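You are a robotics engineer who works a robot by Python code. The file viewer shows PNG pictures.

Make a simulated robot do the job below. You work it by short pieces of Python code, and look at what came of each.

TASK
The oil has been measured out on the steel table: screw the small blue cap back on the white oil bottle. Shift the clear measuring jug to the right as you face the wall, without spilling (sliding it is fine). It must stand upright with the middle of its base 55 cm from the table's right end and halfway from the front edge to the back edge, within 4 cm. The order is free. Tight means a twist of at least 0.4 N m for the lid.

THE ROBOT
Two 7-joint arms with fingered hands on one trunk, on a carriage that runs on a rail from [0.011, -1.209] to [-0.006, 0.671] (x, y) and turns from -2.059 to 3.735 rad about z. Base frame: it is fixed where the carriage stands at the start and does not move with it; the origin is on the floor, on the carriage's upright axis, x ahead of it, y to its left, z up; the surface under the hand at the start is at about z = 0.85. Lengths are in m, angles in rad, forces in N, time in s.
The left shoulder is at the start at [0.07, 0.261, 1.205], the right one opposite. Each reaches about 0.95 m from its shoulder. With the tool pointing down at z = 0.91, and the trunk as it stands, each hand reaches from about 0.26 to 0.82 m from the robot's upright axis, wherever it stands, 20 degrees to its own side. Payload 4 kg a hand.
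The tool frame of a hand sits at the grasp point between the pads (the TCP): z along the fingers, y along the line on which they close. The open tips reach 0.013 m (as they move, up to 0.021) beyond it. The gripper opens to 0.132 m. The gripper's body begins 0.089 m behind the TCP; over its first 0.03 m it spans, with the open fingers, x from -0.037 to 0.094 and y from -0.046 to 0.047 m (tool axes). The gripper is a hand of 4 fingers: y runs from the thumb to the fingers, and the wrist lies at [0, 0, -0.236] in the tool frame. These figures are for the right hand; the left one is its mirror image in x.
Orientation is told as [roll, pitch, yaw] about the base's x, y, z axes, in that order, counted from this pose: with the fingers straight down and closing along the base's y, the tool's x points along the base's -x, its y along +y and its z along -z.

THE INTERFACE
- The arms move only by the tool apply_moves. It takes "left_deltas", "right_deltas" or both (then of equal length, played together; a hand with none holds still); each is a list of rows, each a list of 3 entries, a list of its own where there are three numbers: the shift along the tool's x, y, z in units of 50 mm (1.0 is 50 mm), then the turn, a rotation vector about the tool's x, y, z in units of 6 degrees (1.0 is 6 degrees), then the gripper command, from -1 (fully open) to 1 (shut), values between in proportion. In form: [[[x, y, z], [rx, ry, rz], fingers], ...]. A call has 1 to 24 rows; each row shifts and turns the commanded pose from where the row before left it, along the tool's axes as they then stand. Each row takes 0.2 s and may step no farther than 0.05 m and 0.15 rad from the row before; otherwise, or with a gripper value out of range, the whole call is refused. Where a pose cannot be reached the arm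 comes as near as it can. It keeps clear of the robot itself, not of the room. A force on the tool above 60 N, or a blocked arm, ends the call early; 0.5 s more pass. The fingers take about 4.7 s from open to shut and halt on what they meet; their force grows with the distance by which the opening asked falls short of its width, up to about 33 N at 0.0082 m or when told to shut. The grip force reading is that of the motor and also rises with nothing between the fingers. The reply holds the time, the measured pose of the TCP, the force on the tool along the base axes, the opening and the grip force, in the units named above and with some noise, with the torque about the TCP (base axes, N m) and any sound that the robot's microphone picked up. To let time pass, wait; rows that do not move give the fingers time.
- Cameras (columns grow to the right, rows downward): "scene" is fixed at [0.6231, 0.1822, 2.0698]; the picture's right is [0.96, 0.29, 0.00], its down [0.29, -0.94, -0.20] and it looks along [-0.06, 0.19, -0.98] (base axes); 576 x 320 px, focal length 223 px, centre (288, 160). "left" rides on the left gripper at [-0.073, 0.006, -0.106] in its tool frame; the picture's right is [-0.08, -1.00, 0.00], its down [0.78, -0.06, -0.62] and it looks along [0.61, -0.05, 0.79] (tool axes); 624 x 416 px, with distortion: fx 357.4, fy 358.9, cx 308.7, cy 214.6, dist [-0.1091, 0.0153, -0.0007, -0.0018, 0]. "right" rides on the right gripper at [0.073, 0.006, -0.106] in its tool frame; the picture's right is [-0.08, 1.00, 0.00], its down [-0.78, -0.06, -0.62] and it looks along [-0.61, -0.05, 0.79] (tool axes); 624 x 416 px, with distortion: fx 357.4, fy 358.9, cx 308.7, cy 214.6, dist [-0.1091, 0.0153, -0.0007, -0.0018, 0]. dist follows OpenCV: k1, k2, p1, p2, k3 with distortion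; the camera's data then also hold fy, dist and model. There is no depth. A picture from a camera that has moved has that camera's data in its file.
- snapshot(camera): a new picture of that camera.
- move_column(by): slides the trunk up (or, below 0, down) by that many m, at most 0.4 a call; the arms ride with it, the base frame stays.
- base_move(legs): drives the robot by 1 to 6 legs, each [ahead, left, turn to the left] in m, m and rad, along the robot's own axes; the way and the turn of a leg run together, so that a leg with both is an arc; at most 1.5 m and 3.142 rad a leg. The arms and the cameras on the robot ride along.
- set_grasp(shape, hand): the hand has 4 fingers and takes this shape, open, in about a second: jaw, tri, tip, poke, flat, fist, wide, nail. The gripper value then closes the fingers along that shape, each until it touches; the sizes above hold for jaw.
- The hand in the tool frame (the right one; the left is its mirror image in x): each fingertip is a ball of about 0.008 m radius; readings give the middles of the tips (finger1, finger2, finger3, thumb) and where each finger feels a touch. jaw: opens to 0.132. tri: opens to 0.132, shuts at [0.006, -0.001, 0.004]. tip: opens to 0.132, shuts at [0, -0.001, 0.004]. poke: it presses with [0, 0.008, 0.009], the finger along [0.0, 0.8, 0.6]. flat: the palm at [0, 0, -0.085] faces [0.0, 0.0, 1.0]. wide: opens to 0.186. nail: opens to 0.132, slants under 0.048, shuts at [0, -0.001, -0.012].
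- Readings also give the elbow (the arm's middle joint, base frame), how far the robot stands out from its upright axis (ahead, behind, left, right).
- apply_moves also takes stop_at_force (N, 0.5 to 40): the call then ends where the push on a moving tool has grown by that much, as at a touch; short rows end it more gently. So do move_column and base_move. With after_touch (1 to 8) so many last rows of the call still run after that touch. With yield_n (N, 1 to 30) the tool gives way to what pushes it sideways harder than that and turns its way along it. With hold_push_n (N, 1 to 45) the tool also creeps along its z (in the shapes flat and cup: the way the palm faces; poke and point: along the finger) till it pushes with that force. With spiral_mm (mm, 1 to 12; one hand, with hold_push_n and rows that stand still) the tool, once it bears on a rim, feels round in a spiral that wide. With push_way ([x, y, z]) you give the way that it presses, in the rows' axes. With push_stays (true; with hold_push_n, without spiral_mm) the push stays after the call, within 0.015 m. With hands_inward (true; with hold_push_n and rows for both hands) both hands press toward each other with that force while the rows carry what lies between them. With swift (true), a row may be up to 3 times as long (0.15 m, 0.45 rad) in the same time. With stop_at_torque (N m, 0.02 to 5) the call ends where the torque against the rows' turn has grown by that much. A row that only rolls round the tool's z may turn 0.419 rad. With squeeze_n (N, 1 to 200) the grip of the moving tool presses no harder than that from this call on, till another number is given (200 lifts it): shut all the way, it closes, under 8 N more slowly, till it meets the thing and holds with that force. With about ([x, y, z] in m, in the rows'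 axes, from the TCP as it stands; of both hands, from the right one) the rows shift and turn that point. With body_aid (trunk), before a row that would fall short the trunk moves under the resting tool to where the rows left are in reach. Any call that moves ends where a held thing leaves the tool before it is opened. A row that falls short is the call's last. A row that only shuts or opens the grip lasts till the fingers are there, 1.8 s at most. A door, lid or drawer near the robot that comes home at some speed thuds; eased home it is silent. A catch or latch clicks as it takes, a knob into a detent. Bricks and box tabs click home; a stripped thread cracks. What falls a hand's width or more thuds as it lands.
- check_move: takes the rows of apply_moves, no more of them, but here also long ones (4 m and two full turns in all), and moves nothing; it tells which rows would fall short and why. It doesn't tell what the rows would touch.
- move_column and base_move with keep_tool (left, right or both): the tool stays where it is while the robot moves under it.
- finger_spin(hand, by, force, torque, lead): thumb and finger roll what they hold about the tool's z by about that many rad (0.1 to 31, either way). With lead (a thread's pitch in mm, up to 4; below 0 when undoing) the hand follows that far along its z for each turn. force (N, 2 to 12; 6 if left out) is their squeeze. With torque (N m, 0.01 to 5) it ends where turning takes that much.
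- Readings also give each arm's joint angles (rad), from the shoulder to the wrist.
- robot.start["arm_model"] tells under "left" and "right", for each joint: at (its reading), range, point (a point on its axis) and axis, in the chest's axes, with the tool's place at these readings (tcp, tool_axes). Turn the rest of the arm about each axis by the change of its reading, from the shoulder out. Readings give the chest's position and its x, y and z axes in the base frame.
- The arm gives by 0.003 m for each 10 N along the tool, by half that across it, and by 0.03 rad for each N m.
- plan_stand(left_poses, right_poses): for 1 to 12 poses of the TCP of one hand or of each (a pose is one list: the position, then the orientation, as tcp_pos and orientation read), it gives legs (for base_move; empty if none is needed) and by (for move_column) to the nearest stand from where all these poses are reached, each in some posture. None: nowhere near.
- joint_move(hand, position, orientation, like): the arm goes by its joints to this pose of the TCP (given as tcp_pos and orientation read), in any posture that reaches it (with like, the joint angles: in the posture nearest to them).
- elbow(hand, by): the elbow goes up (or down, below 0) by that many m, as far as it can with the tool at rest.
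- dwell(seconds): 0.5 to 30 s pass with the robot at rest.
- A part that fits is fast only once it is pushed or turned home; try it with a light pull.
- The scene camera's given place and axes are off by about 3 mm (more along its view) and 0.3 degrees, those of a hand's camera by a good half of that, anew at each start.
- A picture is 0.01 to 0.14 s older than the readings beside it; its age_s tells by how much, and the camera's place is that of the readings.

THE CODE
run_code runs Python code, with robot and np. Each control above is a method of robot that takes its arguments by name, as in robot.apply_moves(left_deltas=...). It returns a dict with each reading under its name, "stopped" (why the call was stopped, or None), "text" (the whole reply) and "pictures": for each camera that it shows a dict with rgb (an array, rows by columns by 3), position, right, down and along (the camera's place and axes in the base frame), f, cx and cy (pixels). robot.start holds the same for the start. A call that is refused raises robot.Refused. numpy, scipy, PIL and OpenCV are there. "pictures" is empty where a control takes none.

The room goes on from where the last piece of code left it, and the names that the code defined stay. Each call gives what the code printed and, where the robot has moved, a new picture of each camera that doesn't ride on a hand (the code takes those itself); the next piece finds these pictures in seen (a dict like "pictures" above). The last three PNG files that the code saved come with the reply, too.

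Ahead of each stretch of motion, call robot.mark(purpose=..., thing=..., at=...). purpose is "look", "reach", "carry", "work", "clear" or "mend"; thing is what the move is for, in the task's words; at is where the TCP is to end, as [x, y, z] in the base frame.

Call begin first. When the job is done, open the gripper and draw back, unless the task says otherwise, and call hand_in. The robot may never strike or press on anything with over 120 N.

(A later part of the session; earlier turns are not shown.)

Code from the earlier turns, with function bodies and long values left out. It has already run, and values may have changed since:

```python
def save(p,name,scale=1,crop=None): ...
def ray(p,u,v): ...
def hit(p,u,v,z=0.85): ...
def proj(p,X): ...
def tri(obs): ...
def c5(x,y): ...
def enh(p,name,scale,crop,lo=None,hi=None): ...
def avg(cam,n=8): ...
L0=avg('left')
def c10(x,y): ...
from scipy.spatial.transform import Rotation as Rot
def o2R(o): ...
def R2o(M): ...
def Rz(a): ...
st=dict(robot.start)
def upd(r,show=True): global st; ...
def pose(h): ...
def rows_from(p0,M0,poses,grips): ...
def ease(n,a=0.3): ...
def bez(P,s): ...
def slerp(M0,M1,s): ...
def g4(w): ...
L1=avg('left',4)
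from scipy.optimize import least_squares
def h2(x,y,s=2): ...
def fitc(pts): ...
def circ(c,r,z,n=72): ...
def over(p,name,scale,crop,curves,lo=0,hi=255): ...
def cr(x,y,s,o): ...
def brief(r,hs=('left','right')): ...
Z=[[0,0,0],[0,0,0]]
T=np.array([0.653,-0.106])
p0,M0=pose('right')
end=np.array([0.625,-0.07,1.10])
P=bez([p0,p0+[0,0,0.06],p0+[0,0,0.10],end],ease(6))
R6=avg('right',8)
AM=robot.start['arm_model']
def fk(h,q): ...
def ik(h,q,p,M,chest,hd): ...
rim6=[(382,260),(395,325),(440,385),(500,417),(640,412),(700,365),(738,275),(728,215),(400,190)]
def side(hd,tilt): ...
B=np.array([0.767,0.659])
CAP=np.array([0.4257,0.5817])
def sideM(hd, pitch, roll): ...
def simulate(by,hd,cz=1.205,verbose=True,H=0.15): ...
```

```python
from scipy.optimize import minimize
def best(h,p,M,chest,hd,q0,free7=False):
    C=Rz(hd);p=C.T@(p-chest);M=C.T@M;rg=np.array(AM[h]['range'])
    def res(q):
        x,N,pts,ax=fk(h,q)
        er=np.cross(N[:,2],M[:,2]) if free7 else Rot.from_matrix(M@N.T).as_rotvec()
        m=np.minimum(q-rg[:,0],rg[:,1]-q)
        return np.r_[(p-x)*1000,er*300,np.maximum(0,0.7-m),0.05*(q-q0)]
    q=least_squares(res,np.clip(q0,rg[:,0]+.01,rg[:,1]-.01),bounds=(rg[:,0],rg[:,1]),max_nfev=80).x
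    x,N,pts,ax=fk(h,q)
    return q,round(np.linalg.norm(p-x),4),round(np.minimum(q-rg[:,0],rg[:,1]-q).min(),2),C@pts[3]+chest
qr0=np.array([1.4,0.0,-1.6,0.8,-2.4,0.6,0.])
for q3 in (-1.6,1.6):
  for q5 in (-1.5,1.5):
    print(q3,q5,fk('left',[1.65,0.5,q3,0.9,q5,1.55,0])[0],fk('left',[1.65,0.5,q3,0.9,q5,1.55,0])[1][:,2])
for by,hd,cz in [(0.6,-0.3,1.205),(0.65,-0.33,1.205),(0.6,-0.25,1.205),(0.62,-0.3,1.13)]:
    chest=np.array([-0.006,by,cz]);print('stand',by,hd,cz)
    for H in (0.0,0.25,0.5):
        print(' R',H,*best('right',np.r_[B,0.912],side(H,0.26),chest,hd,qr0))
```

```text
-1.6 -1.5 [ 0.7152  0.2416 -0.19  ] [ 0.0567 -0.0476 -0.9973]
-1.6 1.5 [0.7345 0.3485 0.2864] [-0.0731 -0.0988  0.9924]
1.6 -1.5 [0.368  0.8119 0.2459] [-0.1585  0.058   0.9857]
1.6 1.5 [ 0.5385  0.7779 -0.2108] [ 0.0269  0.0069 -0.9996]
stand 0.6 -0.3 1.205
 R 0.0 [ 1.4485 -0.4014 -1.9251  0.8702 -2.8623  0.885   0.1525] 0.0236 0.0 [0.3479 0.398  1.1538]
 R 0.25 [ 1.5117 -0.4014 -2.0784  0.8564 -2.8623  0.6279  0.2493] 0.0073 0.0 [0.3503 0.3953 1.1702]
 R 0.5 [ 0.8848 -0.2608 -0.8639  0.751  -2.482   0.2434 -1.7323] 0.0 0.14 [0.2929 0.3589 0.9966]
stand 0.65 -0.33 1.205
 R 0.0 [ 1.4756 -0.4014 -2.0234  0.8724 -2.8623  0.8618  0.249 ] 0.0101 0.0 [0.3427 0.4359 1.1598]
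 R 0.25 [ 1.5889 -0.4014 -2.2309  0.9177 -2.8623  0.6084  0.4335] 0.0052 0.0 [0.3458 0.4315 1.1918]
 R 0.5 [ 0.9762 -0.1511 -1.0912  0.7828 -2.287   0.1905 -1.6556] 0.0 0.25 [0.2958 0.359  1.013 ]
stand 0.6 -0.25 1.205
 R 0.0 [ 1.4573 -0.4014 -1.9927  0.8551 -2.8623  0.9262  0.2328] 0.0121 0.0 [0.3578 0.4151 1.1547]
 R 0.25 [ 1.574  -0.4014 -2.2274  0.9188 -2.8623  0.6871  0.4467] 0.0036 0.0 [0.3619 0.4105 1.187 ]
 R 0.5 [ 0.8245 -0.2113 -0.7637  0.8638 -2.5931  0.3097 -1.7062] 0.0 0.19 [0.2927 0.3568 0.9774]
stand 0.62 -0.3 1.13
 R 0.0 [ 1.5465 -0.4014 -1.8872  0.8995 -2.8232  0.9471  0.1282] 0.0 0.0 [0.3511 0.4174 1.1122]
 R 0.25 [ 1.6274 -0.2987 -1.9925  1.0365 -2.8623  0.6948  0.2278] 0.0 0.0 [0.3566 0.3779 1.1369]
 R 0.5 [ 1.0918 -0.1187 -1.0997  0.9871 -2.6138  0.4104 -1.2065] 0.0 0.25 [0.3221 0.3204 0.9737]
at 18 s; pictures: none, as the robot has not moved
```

```python
for by,hd,cz in [(0.655,-0.32,1.205),(0.655,-0.32,1.15)]:
    chest=np.array([-0.006,by,cz]);print('stand',by,hd,cz)
    for H in (0.45,0.65,0.85):
        Mf=side(H,0.15);G=np.r_[B,0.912]-0.005*Mf[:,2]
        for q0 in ([1.4,0,-1.6,0.8,-1.5,-0.3,-1.3],[1.0,0,-1.1,0.8,0.6,-0.3,1.5]):
            r=best('right',G,Mf,chest,hd,np.array(q0));print(' R',H,*r)
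            r2=ik('right',r[0],G-0.05*Mf[:,2]+[0,0,0.01],Mf,chest,hd)
            r2=ik('right',r2[0],G-0.13*Mf[:,2]+[0,0,0.07],Mf,chest,hd);print('    pre',r2[0],round(r2[1],4),r2[2])
    ql=np.array([1.65,0.5,-1.6,0.9,-1.5,1.55,0])
    for p in (np.r_[CAP,0.98],np.r_[CAP,0.863],np.r_[B,1.05],np.r_[B,1.0]):
        r=best('left',p,o2R([0,0,0]),chest,hd,ql,True);q=r[0].copy();q[6]=2.8
        print(' L',p,*r,'yaw at j7=2.8',R2o(Rz(hd)@fk('left',q)[1])[2])
```

```text
stand 0.655 -0.32 1.205
 R 0.45 [ 1.0964 -0.095  -1.6869  0.7981 -1.1042 -0.2973 -2.2923] 0.0 0.31 [0.3084 0.3457 1.0337]
    pre [ 1.1947  0.2879 -1.7563  1.6688 -0.4559 -0.6858 -2.9444] 0.0 [0.2755 0.2063 1.0652]
 R 0.45 [ 0.6819 -0.2674 -0.9334  0.9085 -0.3841 -0.1626  2.3605] 0.0 0.13 [0.2417 0.4272 0.9429]
    pre [ 0.7092  0.16   -1.1879  1.719  -0.2048 -0.6385  2.4839] 0.0 [0.2074 0.2769 0.93  ]
 R 0.65 [ 1.2713 -0.102  -1.773   0.7131 -2.1927 -0.2141 -1.0491] 0.0 0.3 [0.3315 0.3402 1.0906]
    pre [ 0.8681  0.2824 -1.0006  1.478  -2.143   0.3568 -1.7121] 0.0 [0.2286 0.2195 0.9819]
 R 0.65 [ 0.857  -0.1281 -1.2289  0.9488  0.2221 -0.0482  2.1109] 0.0 0.27 [0.2715 0.369  0.9735]
    pre [ 0.82    0.2747 -1.2115  1.6941  0.1796 -0.4034  2.2525] 0.0 [0.217  0.2293 0.963 ]
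 R 0.85 [ 1.3693 -0.2101 -2.06    0.507  -2.4249 -0.5039 -0.5407] 0.0 0.19 [0.3421 0.375  1.1188]
    pre [ 1.5807  0.2907 -1.9707  1.2798 -2.1961 -0.302  -0.8706] 0.0 [0.3002 0.1951 1.1965]
 R 0.85 [ 1.1792 -0.0788 -1.8118  0.8947  0.9584  0.2693  1.9601] 0.0 0.32 [0.3182 0.3354 1.0573]
    pre [ 1.0507  0.3667 -1.3673  1.6244  0.9147 -0.1785  1.7472] 0.0 [0.2439 0.1866 1.0322]
 L [0.4257 0.5817 0.98  ] [ 1.8484  0.4292 -1.874   1.8872 -1.3827  1.3212 -0.    ] 0.0 0.63 [0.5058 0.8951 1.2923] yaw at j7=2.8 2.654948554773939
 L [0.4257 0.5817 0.863 ] [ 1.5468  0.422  -1.8403  1.8378 -1.6682  1.3076 -0.    ] 0.0 0.68 [0.516  0.8888 1.1882] yaw at j7=2.8 2.619220911653559
 L [0.767 0.659 1.05 ] [ 1.8034  0.3606 -1.9497  0.6599 -1.2059  1.5668  0.    ] 0.0 0.44 [0.5093 0.869  1.2765] yaw at j7=2.8 -2.4893091744550153
 L [0.767 0.659 1.   ] [ 1.7294  0.3774 -1.9287  0.6932 -1.2463  1.4974  0.    ] 0.0 0.51 [0.5136 0.8737 1.2506] yaw at j7=2.8 -2.5095185115776433
stand 0.655 -0.32 1.15
 R 0.45 [ 1.2964 -0.0595 -1.9216  0.9817 -0.7142 -0.4196 -2.386 ] 0.0 0.34 [0.3301 0.3229 1.0394]
    pre [ 1.5352  0.2658 -2.012   1.7475 -0.3716 -0.7654 -2.6644] 0.0 [0.3038 0.203  1.1236]
 R 0.45 [ 0.7758 -0.1923 -1.0568  1.0731 -0.2369 -0.3234  2.3925] 0.0 0.21 [0.2593 0.3953 0.9034]
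    pre [ 0.789   0.1499 -1.1639  1.8069 -0.0821 -0.7616  2.4211] 0.0 [0.2292 0.2734 0.8962]
 R 0.65 [ 1.3309 -0.0387 -1.6873  0.8578 -2.1739 -0.0969 -1.0916] 0.0 0.36 [0.334  0.3152 1.0583]
    pre [ 0.9709  0.2982 -0.9968  1.5491 -2.2155  0.4521 -1.5363] 0.0 [0.246  0.2076 0.9586]
 R 0.65 [ 0.9428 -0.0711 -1.2856  1.0703  0.1364 -0.1402  2.3158] 0.0 0.33 [0.2849 0.3431 0.94  ]
    pre [ 0.988   0.3224 -1.3076  1.7522  0.1608 -0.4524  2.4473] 0.0 [0.2422 0.2036 0.9571]
 R 0.85 [ 1.4941 -0.142  -2.0515  0.6913 -2.3617 -0.4169 -0.5505] 0.0 0.26 [0.3479 0.3472 1.1076]
    pre [ 1.6956  0.3079 -1.9767  1.3449 -2.199  -0.257  -0.7802] 0.0 [0.2955 0.19   1.1831]
 R 0.85 [ 1.1899 -0.01   -1.4294  1.0993  1.8186 -0.1273  0.9117] 0.0 0.39 [0.3189 0.3089 1.0157]
    pre [ 1.6953  0.3377 -1.9549  1.6829  2.2567  0.2416  1.0037] 0.0 [0.2897 0.1808 1.1832]
 L [0.4257 0.5817 0.98  ] [ 1.9849  0.4317 -1.8871  1.8767 -1.2458  1.3397 -0.    ] 0.0 0.64 [0.4917 0.9008 1.2823] yaw at j7=2.8 2.703929013490409
 L [0.4257 0.5817 0.863 ] [ 1.6924  0.4247 -1.8616  1.8732 -1.5346  1.3089  0.    ] 0.0 0.64 [0.5148 0.8903 1.1838] yaw at j7=2.8 2.6233538056002743
 L [0.767 0.659 1.05 ] [ 1.875   0.3236 -1.9709  0.5802 -1.1653  1.6527 -0.    ] 0.0 0.35 [0.5029 0.8573 1.247 ] yaw at j7=2.8 -2.4474351052331156
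 L [0.767 0.659 1.   ] [ 1.8104  0.3581 -1.9517  0.6547 -1.2019  1.5741  0.    ] 0.0 0.43 [0.5088 0.8683 1.2239] yaw at j7=2.8 -2.486420703141664
at 18 s; pictures: none, as the robot has not moved
```

```python
robot.mark(purpose='reach',thing='small blue cap',at=[CAP[0],CAP[1],0.863])
brief(robot.base_move(legs=[[-0.049,0.286,-0.32]]))
chest=np.array(st['chest position']);hd=st['robot x, y, heading'][2]
r=best('left',np.r_[CAP,1.0],o2R([0,0,0]),chest,hd,np.array([1.65,0.5,-1.6,0.9,-1.5,1.55,0]),True);print(r)
q=r[0].copy();q[6]=2.2;yawC=R2o(Rz(hd)@fk('left',q)[1])[2];qL=q;print(yawC)
R7=avg('right',4);save(R7,'r.png',1.5);L2=avg('left',4);save(L2,'l.png',1.5)
```

```text
t 20.3 stopped None
  left_tcp_pos: [0.5349, 0.9797, 1.2002]
  left_orientation: [0.003, -0.001, -0.311]
  left_contact_force: [0.0, -0.4, -0.2]
  left_wrist_torque: [0.06, 0.03, 0.01]
  left_opening: 0.1316
  left_grip_force: 0.0
  left_shape: jaw
  left_fingertips: [[-0.0225, 0.0744, 0.0056], [0.0001, 0.074, 0.0053], [0.0236, 0.074, 0.0046], [0.0002, -0.0761, 0.0043]]
  left_joint angles: [-0.021, 2.082, 0.199, 1.716, -1.038, 1.651, -1.346]
  left_elbow: [0.2709, 1.1799, 1.3933]
  right_tcp_pos: [0.458, 0.0494, 1.1012]
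  right_orientation: [0.001, -0.002, -0.653]
  right_contact_force: [0.2, -0.5, 0.7]
  right_wrist_torque: [0.0, 0.01, 0.02]
  right_opening: 0.1518
  right_grip_force: 0.1
  right_shape: wide
  right_fingertips: [[0.023, 0.0841, -0.0003], [0.0005, 0.0827, 0.0006], [-0.0228, 0.0831, 0.0004], [0.0004, -0.0849, -0.0015]]
  right_joint angles: [1.819, 0.904, -1.609, 1.098, -1.506, 1.777, 2.11]
  right_elbow: [0.1339, 0.0559, 1.2666]
  robot x, y, heading: [-0.0063, 0.6575, -0.31]
  chest position: [-0.0055, 0.6573, 1.2054]
(array([ 1.8962,  0.4115, -1.8769,  1.8723, -1.3302,  1.3251, -0.    ]), np.float64(0.0), np.float64(0.64), array([0.4997, 0.8973, 1.3095]))
2.075909724878961
at 20 s; pictures: scene, r.png, l.png
```

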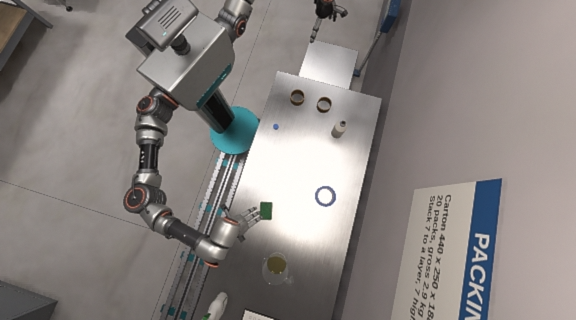

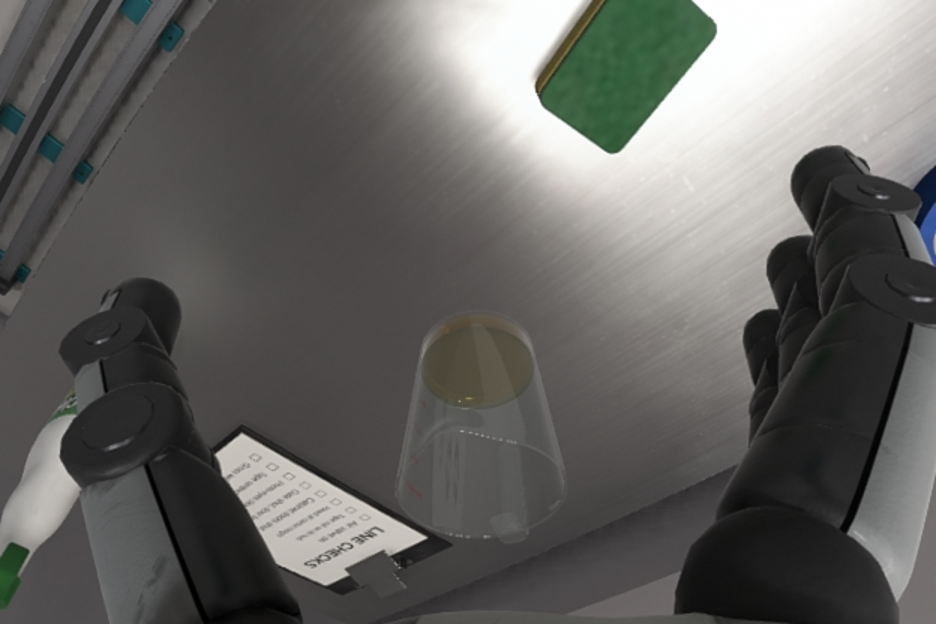

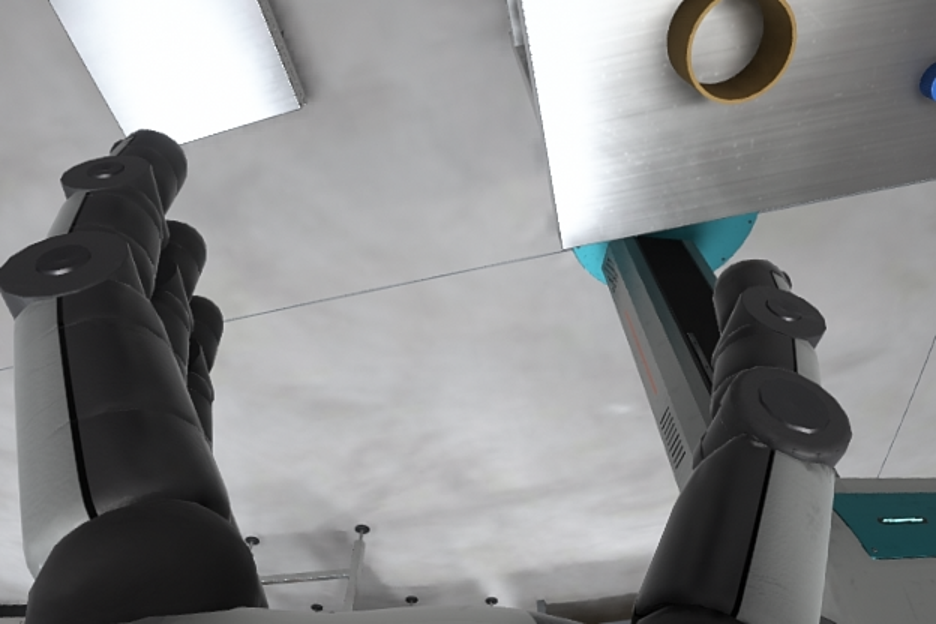

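```python
def jpath(h,q1):
    q0=np.array(st[h+'_joint angles']);C=Rz(hd)
    for k in np.linspace(0,1,9):
        x,N,pts,ax=fk(h,q0+(q1-q0)*k);print(round(k,2),C@x+chest,(C@N)[:,2],'el',C@pts[3]+chest,'wr',C@pts[5]+chest)
jpath('left',qL)
p0,M0=pose('left');y0=st['left_orientation'][2]
s=np.linspace(0,1,10)[1:]
P=bez([p0,np.r_[CAP,1.15],np.r_[CAP,0.863]],s);Y=list(y0+(2.0-y0)*s)
P+=bez([np.r_[CAP,0.863],np.r_[CAP,1.1],np.r_[B,1.1],np.r_[B,1.005]],s);Y+=list(2.0+1.7*s)
P+=[P[-1]]*4;Y+=list(3.7-np.arange(1,5)*1.35)
print(robot.check_move(left_deltas=rows_from(p0,M0,[(p,o2R([0,0,y])) for p,y in zip(P,Y)],-1))['text'])
```

```text
0.0 [0.5349 0.9809 1.1982] [-0.0008  0.     -1.    ] el [0.272  1.1805 1.3924] wr [0.5351 0.9809 1.4345]
0.12 [0.5316 1.0049 1.1442] [-0.0136 -0.1875 -0.9822] el [0.256  1.2216 1.3188] wr [0.5348 1.0492 1.3763]
0.25 [0.534  0.9768 1.0863] [-0.0512 -0.3588 -0.932 ] el [0.2691 1.2339 1.241 ] wr [0.5461 1.0616 1.3066]
0.38 [0.5374 0.9054 1.0439] [-0.1192 -0.4791 -0.8696] el [0.3088 1.2172 1.1764] wr [0.5655 1.0186 1.2494]
0.5 [0.5307 0.8098 1.0247] [-0.2056 -0.5227 -0.8273] el [0.3661 1.1754 1.1391] wr [0.5792 0.9334 1.2202]
0.62 [0.5067 0.7134 1.0224] [-0.2766 -0.4812 -0.8318] el [0.4271 1.1149 1.1368] wr [0.572  0.8271 1.219 ]
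0.75 [0.4695 0.6364 1.0228] [-0.2866 -0.364  -0.8862] el [0.4773 1.0435 1.1699] wr [0.5372 0.7225 1.2322]
0.88 [0.4355 0.5915 1.0146] [-0.1976 -0.1941 -0.9609] el [0.5041 0.9688 1.2315] wr [0.4822 0.6373 1.2417]
1.0 [0.4257 0.5817 1.    ] [-0.  0. -1.] el [0.4997 0.8973 1.3095] wr [0.4257 0.5817 1.2363]
left hand would fall short: row 7, 8, 9, 10, 11, 12, 13, 14, 15, 16, 17, 18, 19, 20, 21, 22 (row 7: joint 1, 2 at its end (1 is at the shoulder); short by 0.056 m and 0.209 rad; another posture of the arm reaches the last pose; with body_aid the robot looks for a place from which the rows are in reach)
left fingertips at the last pose, as now bent (base frame): [[0.837, 0.629, 0.999], [0.84, 0.652, 0.999], [0.843, 0.675, 0.999], [0.691, 0.671, 1.0]]
at 20 s; pictures: scene
```

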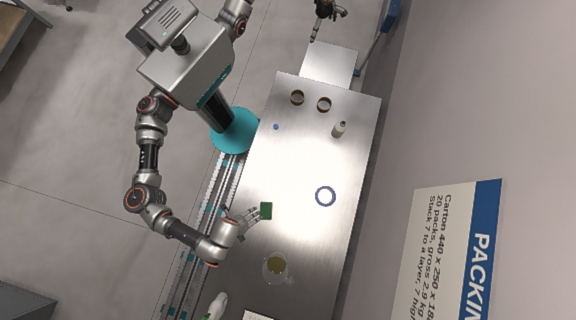

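```python
robot.mark(purpose='reach',thing='small blue cap',at=[CAP[0],CAP[1],0.863])
brief(robot.joint_move(hand='left',position=[CAP[0],CAP[1],0.99],orientation=[0,0,float(yawC)],like=qL.tolist()),['left'])
L3=avg('left',6);save(L3,'l.png',2)
```

```text
t 24.1 stopped None
  left_tcp_pos: [0.4273, 0.581, 0.9888]
  left_orientation: [-0.001, 0.001, 2.073]
  left_contact_force: [0.5, 0.4, 0.5]
  left_wrist_torque: [-0.02, 0.04, 0.0]
  left_opening: 0.1317
  left_grip_force: 0.0
  left_shape: jaw
  left_fingertips: [[-0.0225, 0.0744, 0.0056], [0.0001, 0.074, 0.0053], [0.0236, 0.074, 0.0046], [0.0002, -0.0761, 0.0043]]
  left_joint angles: [1.874, 0.403, -1.881, 1.868, -1.353, 1.316, 2.206]
  left_elbow: [0.5009, 0.8916, 1.3039]
  robot x, y, heading: [-0.0063, 0.6575, -0.31]
  chest position: [-0.0052, 0.6595, 1.2053]
at 24 s; pictures: scene, l.png
```

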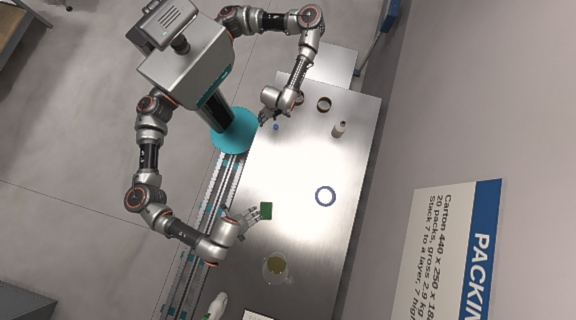

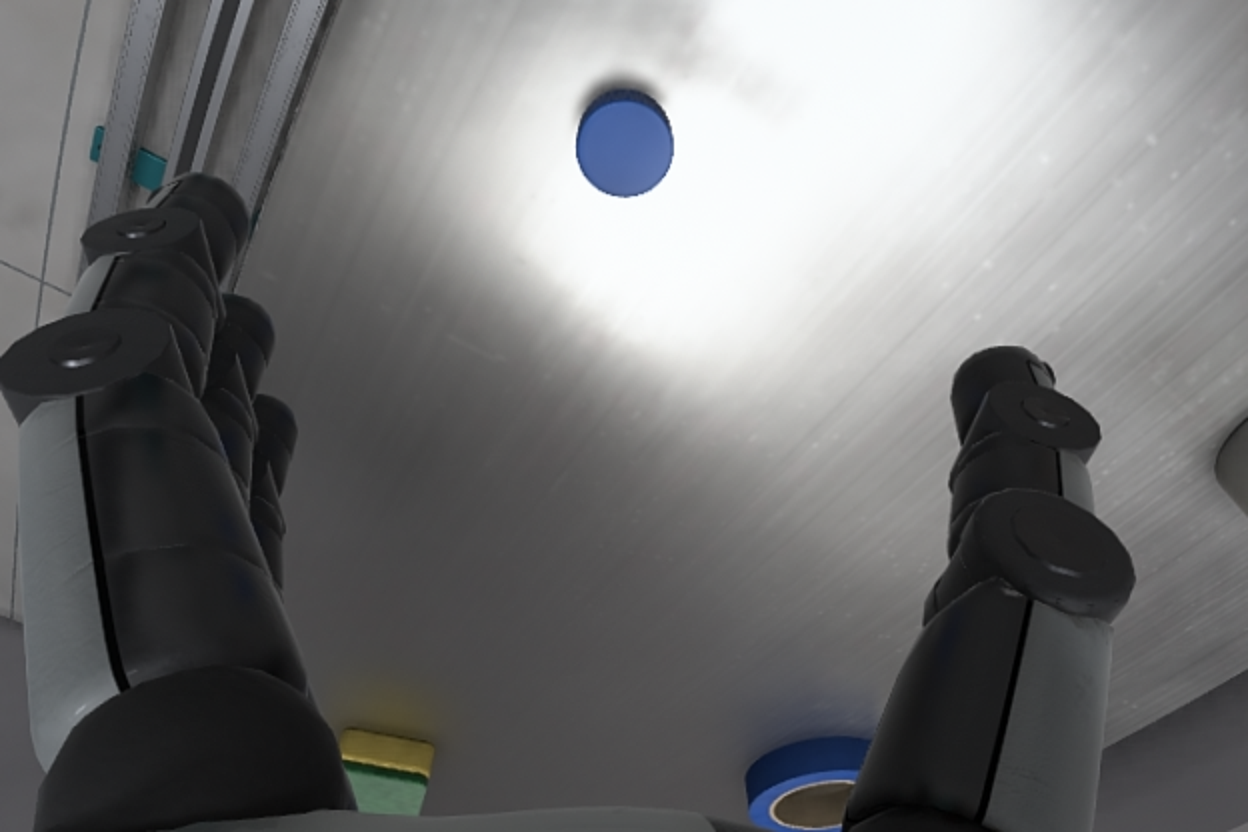

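```python
top3=[(577,147),(584,173),(602,191),(625,197),(650,190),(667,172),(673,147),(665,121),(648,104),(625,98),(602,105),(585,122)]
for z in (0.86,0.863,0.866): print(z,fitc([hit(L3,*h2(*p),z) for p in top3]))
print(tri([(L1,*cr(466,442,16,(495,12))),(L0,*cr(381,115,12,(180,0))),(L3,*h2(625,148.5))]))
over(L3,'l.png',12,(275,32,350,107),[circ(CAP,0.0158,0.863),circ(CAP,0.016,0.848)])
print(L3['position'],pose('left')[0]+pose('left')[1]@[-0.073,0.006,-0.106])
print(robot.snapshot(camera='left')['text'])
```

```text
0.86 (array([0.4266, 0.5854]), np.float64(0.015798464962236525), np.float64(0.00018191003961576604))
0.863 (array([0.426 , 0.5861]), np.float64(0.015597807066860824), np.float64(0.000179599581872992))
0.866 (array([0.4255, 0.5868]), np.float64(0.015397149171494947), np.float64(0.0001772891241301894))
(array([0.4257, 0.5832, 0.862 ]), [array([-1.3, -0.6]), array([-1.3, -0.1]), array([-2.8,  3.6])])
[0.3857 0.6419 1.0962] [0.3868 0.6421 1.0947]
taken
at 24 s; pictures: l.png
```

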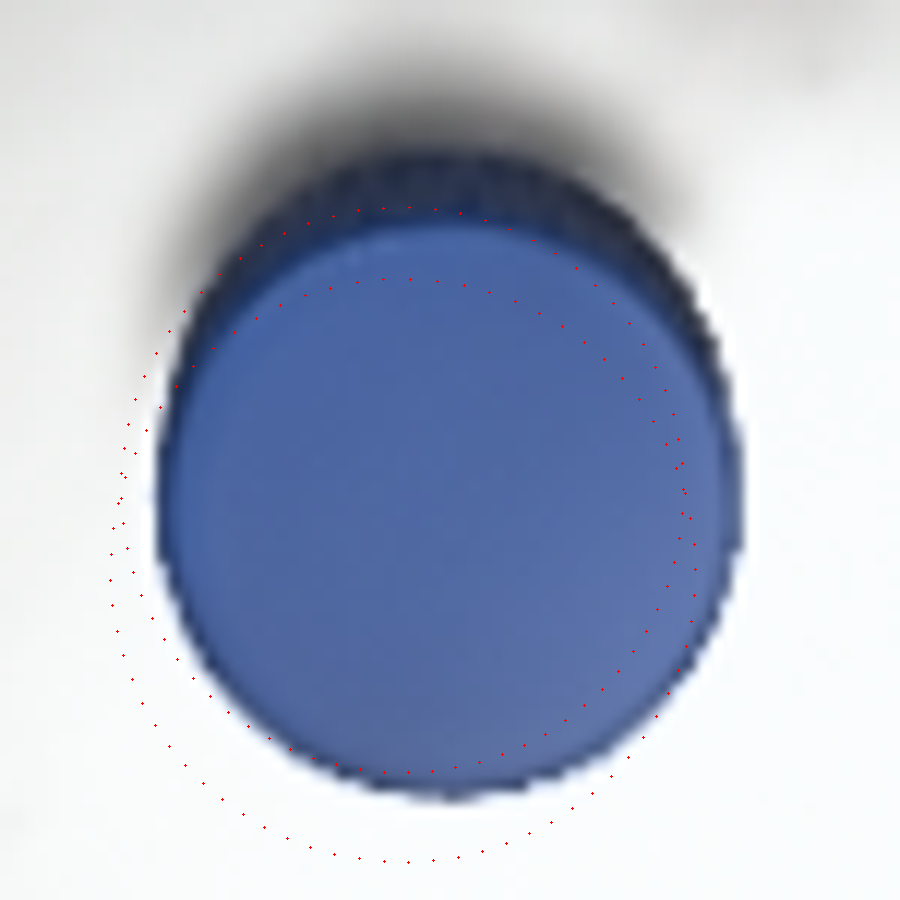

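```python
CAP=np.array([0.4247,0.584])
robot.mark(purpose='reach',thing='small blue cap',at=[CAP[0],CAP[1],0.863])
p0,M0=pose('left');p0=p0+0.7*(L3['position']-(p0+M0@[-0.073,0.006,-0.106]))
MC=o2R([0,0,yawC]);s=ease(10)
P=bez([p0,np.r_[CAP,0.876]],s)
brief(robot.apply_moves(left_deltas=rows_from(p0,M0,[(p,MC) for p in P],g4(0.055))),['left'])
L4=avg('left',8)
def ball(p,c,r,n=40):
    d=c-p['position'];d/=np.linalg.norm(d);a=np.cross(d,[0.3,0.5,0.1]);a/=np.linalg.norm(a);b=np.cross(d,a)
    t=np.linspace(0,2*np.pi,n);return c+r*(np.outer(np.cos(t),a)+np.outer(np.sin(t),b))
def tcp_from(p,h): 
    M=pose(h)[1];return p['position']-M@np.array([-0.073 if h=='left' else 0.073,0.006,-0.106]),M
pt,Mt=tcp_from(L4,'left');print(pt)
over(L4,'l.png',4,(160,70,460,310),[circ(CAP,0.0158,0.863)]+[ball(L4,pt+Mt@np.array(f),0.008) for f in st['left_fingertips']],0,200)
```

```text
t 26.5 stopped None
  left_tcp_pos: [0.4222, 0.5858, 0.8753]
  left_orientation: [-0.001, 0.001, 2.08]
  left_contact_force: [0.5, 0.2, 0.1]
  left_wrist_torque: [-0.01, 0.04, 0.01]
  left_opening: 0.0552
  left_grip_force: 0.0
  left_shape: jaw
  left_fingertips: [[-0.0228, 0.0345, 0.0049], [-0.0003, 0.0349, 0.0048], [0.0228, 0.0358, 0.004], [0.0001, -0.0366, 0.0038]]
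  left_joint angles: [1.71, 0.358, -2.009, 1.843, -1.546, 1.164, 2.272]
  left_elbow: [0.5139, 0.8751, 1.2389]
  left joints allow a turn about the tool's z of: [5.236, -0.698]
  robot x, y, heading: [-0.0063, 0.6575, -0.31]
  chest position: [-0.0051, 0.6597, 1.2048]
[0.4229 0.5837 0.8761]
at 27 s; pictures: scene, l.png
```

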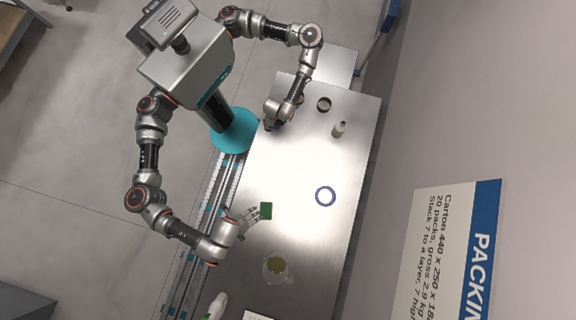

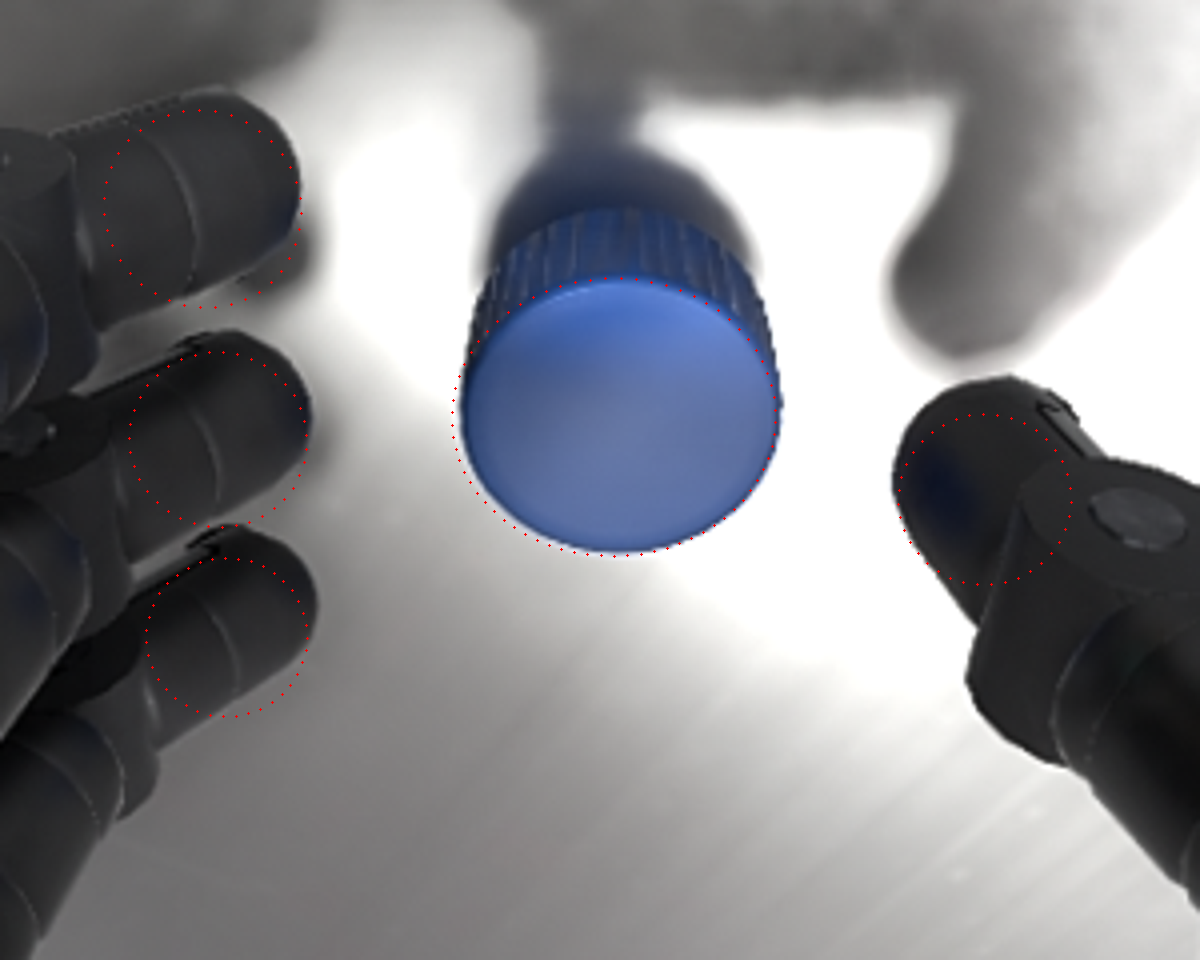

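```python
d=np.array([0.0018,-0.0012,0.0133])/0.05
rows=[[(d*k).tolist(),[0,0,0],g4(0.042)] for k in (0.4,0.35,0.25)]
r=brief(robot.apply_moves(left_deltas=rows,stop_at_force=4),['left'])
L5=avg('left',4)
if r['stopped'] is None:
    brief(robot.apply_moves(left_deltas=[Z+[1.0]]*2,squeeze_n=15),['left'])
L6=avg('left',8);pt,Mt=tcp_from(L6,'left');print(pt)
over(L5,'l5.png',3,(160,70,460,310),[circ(CAP,0.0158,0.863)],0,200)
over(L6,'l.png',4,(160,70,460,310),[circ(CAP,0.0158,0.863)]+[ball(L6,pt+Mt@np.array(f),0.008) for f in st['left_fingertips']],0,200)
```

```text
t 27.6 stopped None
  left_tcp_pos: [0.4241, 0.585, 0.8646]
  left_orientation: [-0.001, 0.003, 2.08]
  left_contact_force: [-0.9, 0.9, 4.1]
  left_wrist_torque: [-0.16, 0.06, 0.04]
  left_opening: 0.0402
  left_grip_force: 0.0
  left_shape: jaw
  left_fingertips: [[-0.0233, 0.0281, 0.005], [-0.0007, 0.0279, 0.0049], [0.0229, 0.0266, 0.0046], [-0.0001, -0.0284, 0.0026]]
  left_touch: [-, -, [0.023, 0.0272, 0.0145], -]
  left_joint angles: [1.691, 0.354, -2.018, 1.829, -1.564, 1.15, 2.267]
  left_elbow: [0.5127, 0.875, 1.2331]
  left joints allow a turn about the tool's z of: [5.236, -0.698]
  robot x, y, heading: [-0.0063, 0.6575, -0.31]
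  chest position: [-0.0053, 0.6598, 1.2049]
t 30.5 stopped None
  left_tcp_pos: [0.4243, 0.5849, 0.865]
  left_orientation: [0.001, 0.001, 2.08]
  left_contact_force: [1.1, 0.9, 4.3]
  left_mean force: [0.09, 0.11, 3.54]
  left_wrist_torque: [-0.03, 0.09, 0.02]
  left_opening: 0.0158
  left_grip_force: 14.9
  left_shape: jaw
  left_fingertips: [[-0.023, 0.0003, 0.0027], [0.0004, 0.024, 0.0048], [0.0228, -0.0049, 0.0021], [-0.0003, -0.0186, 0.0016]]
  left_touch: [[-0.0164, 0.0046, 0.0014], [0.0005, 0.0204, 0.0067], -, [-0.0007, -0.0115, 0.0022]]
  left_joint angles: [1.691, 0.354, -2.018, 1.827, -1.562, 1.152, 2.265]
  left_elbow: [0.5127, 0.875, 1.2331]
  left joints allow a turn about the tool's z of: [5.236, -0.698]
  robot x, y, heading: [-0.0063, 0.6575, -0.31]
  chest position: [-0.0053, 0.6598, 1.2048]
[0.4253 0.5843 0.8652]
at 31 s; pictures: scene, l5.png, l.png
```

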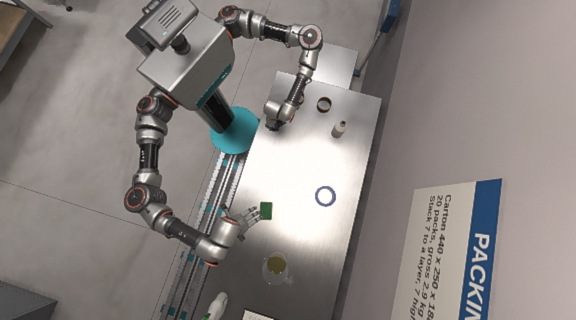

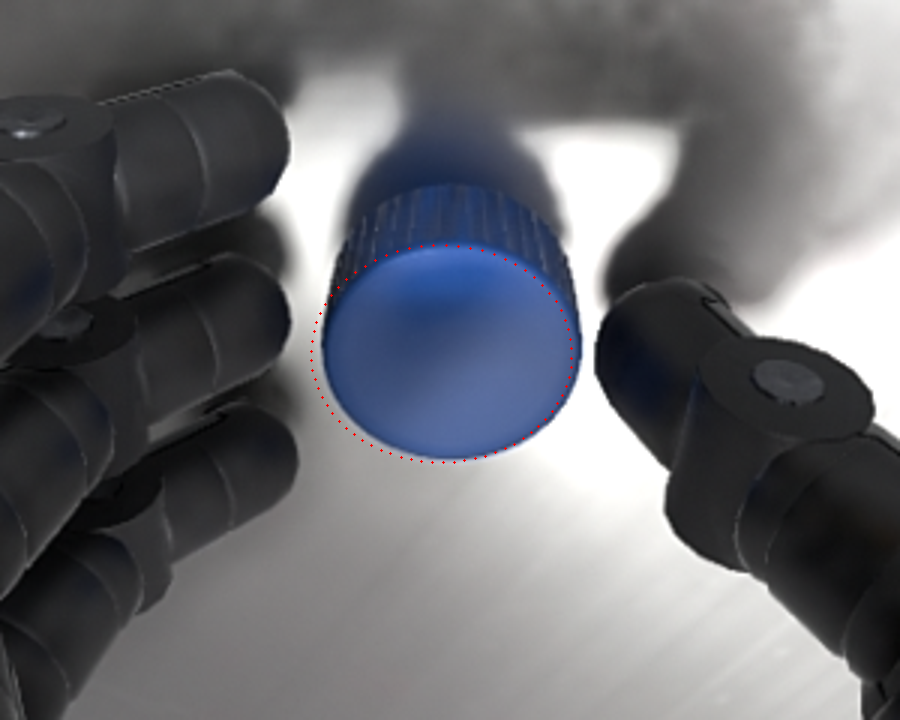

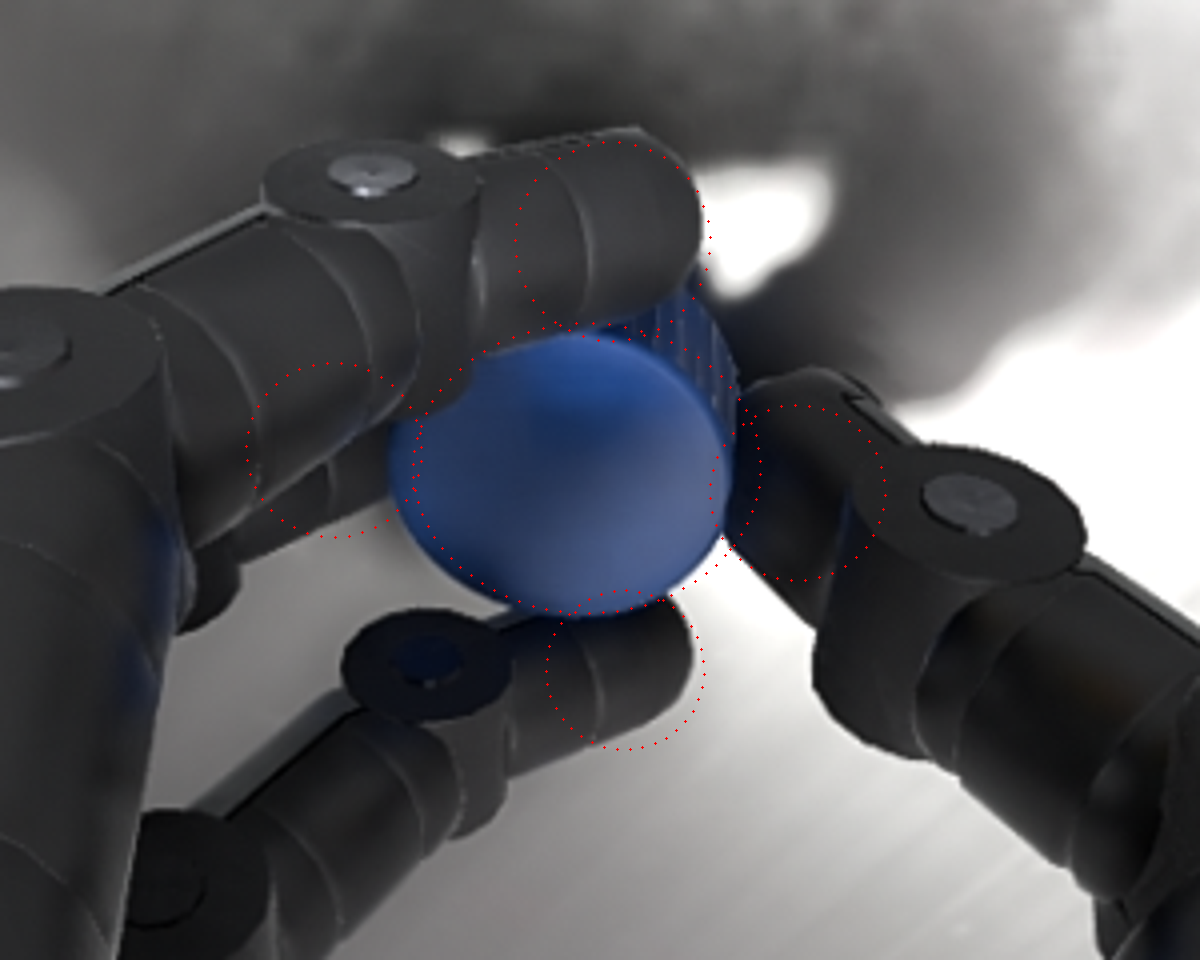

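```python
robot.mark(purpose='carry',thing='small blue cap',at=[B[0],B[1],1.01])
brief(robot.apply_moves(left_deltas=[[[0,0,-k/0.05],[0,0,0],1.0] for k in (0.004,0.008,0.008,0.005)]),['left'])
L7=avg('left',8);pt,Mt=tcp_from(L7,'left');print(pt)
enh(L7,'l.png',8,(230,110,380,240),0,160);enh(L6,'l6.png',8,(230,110,380,240),0,160);enh(L5,'l5.png',8,(230,110,380,240),0,160)
```

```text
t 31.7 stopped None
  left_tcp_pos: [0.4256, 0.5842, 0.8885]
  left_orientation: [-0.001, 0.001, 2.08]
  left_contact_force: [0.0, 0.9, -1.2]
  left_wrist_torque: [0.01, -0.02, -0.02]
  left_opening: 0.0154
  left_grip_force: 14.9
  left_shape: jaw
  left_fingertips: [[-0.023, 0.0003, 0.0027], [0.0004, 0.024, 0.0048], [0.0228, -0.0049, 0.0021], [-0.0003, -0.0186, 0.0016]]
  left_touch: [[-0.0161, 0.0036, 0.0009], [-0.0008, 0.0192, 0.0052], -, [0.0003, -0.0116, 0.0021]]
  left_joint angles: [1.726, 0.365, -1.991, 1.847, -1.525, 1.183, 2.26]
  left_elbow: [0.5107, 0.8787, 1.2484]
  left joints allow a turn about the tool's z of: [5.236, -0.698]
  robot x, y, heading: [-0.0063, 0.6575, -0.31]
  chest position: [-0.0052, 0.6596, 1.2048]
[0.4242 0.5834 0.89  ]
at 32 s; pictures: scene, l.png, l6.png, l5.png
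```

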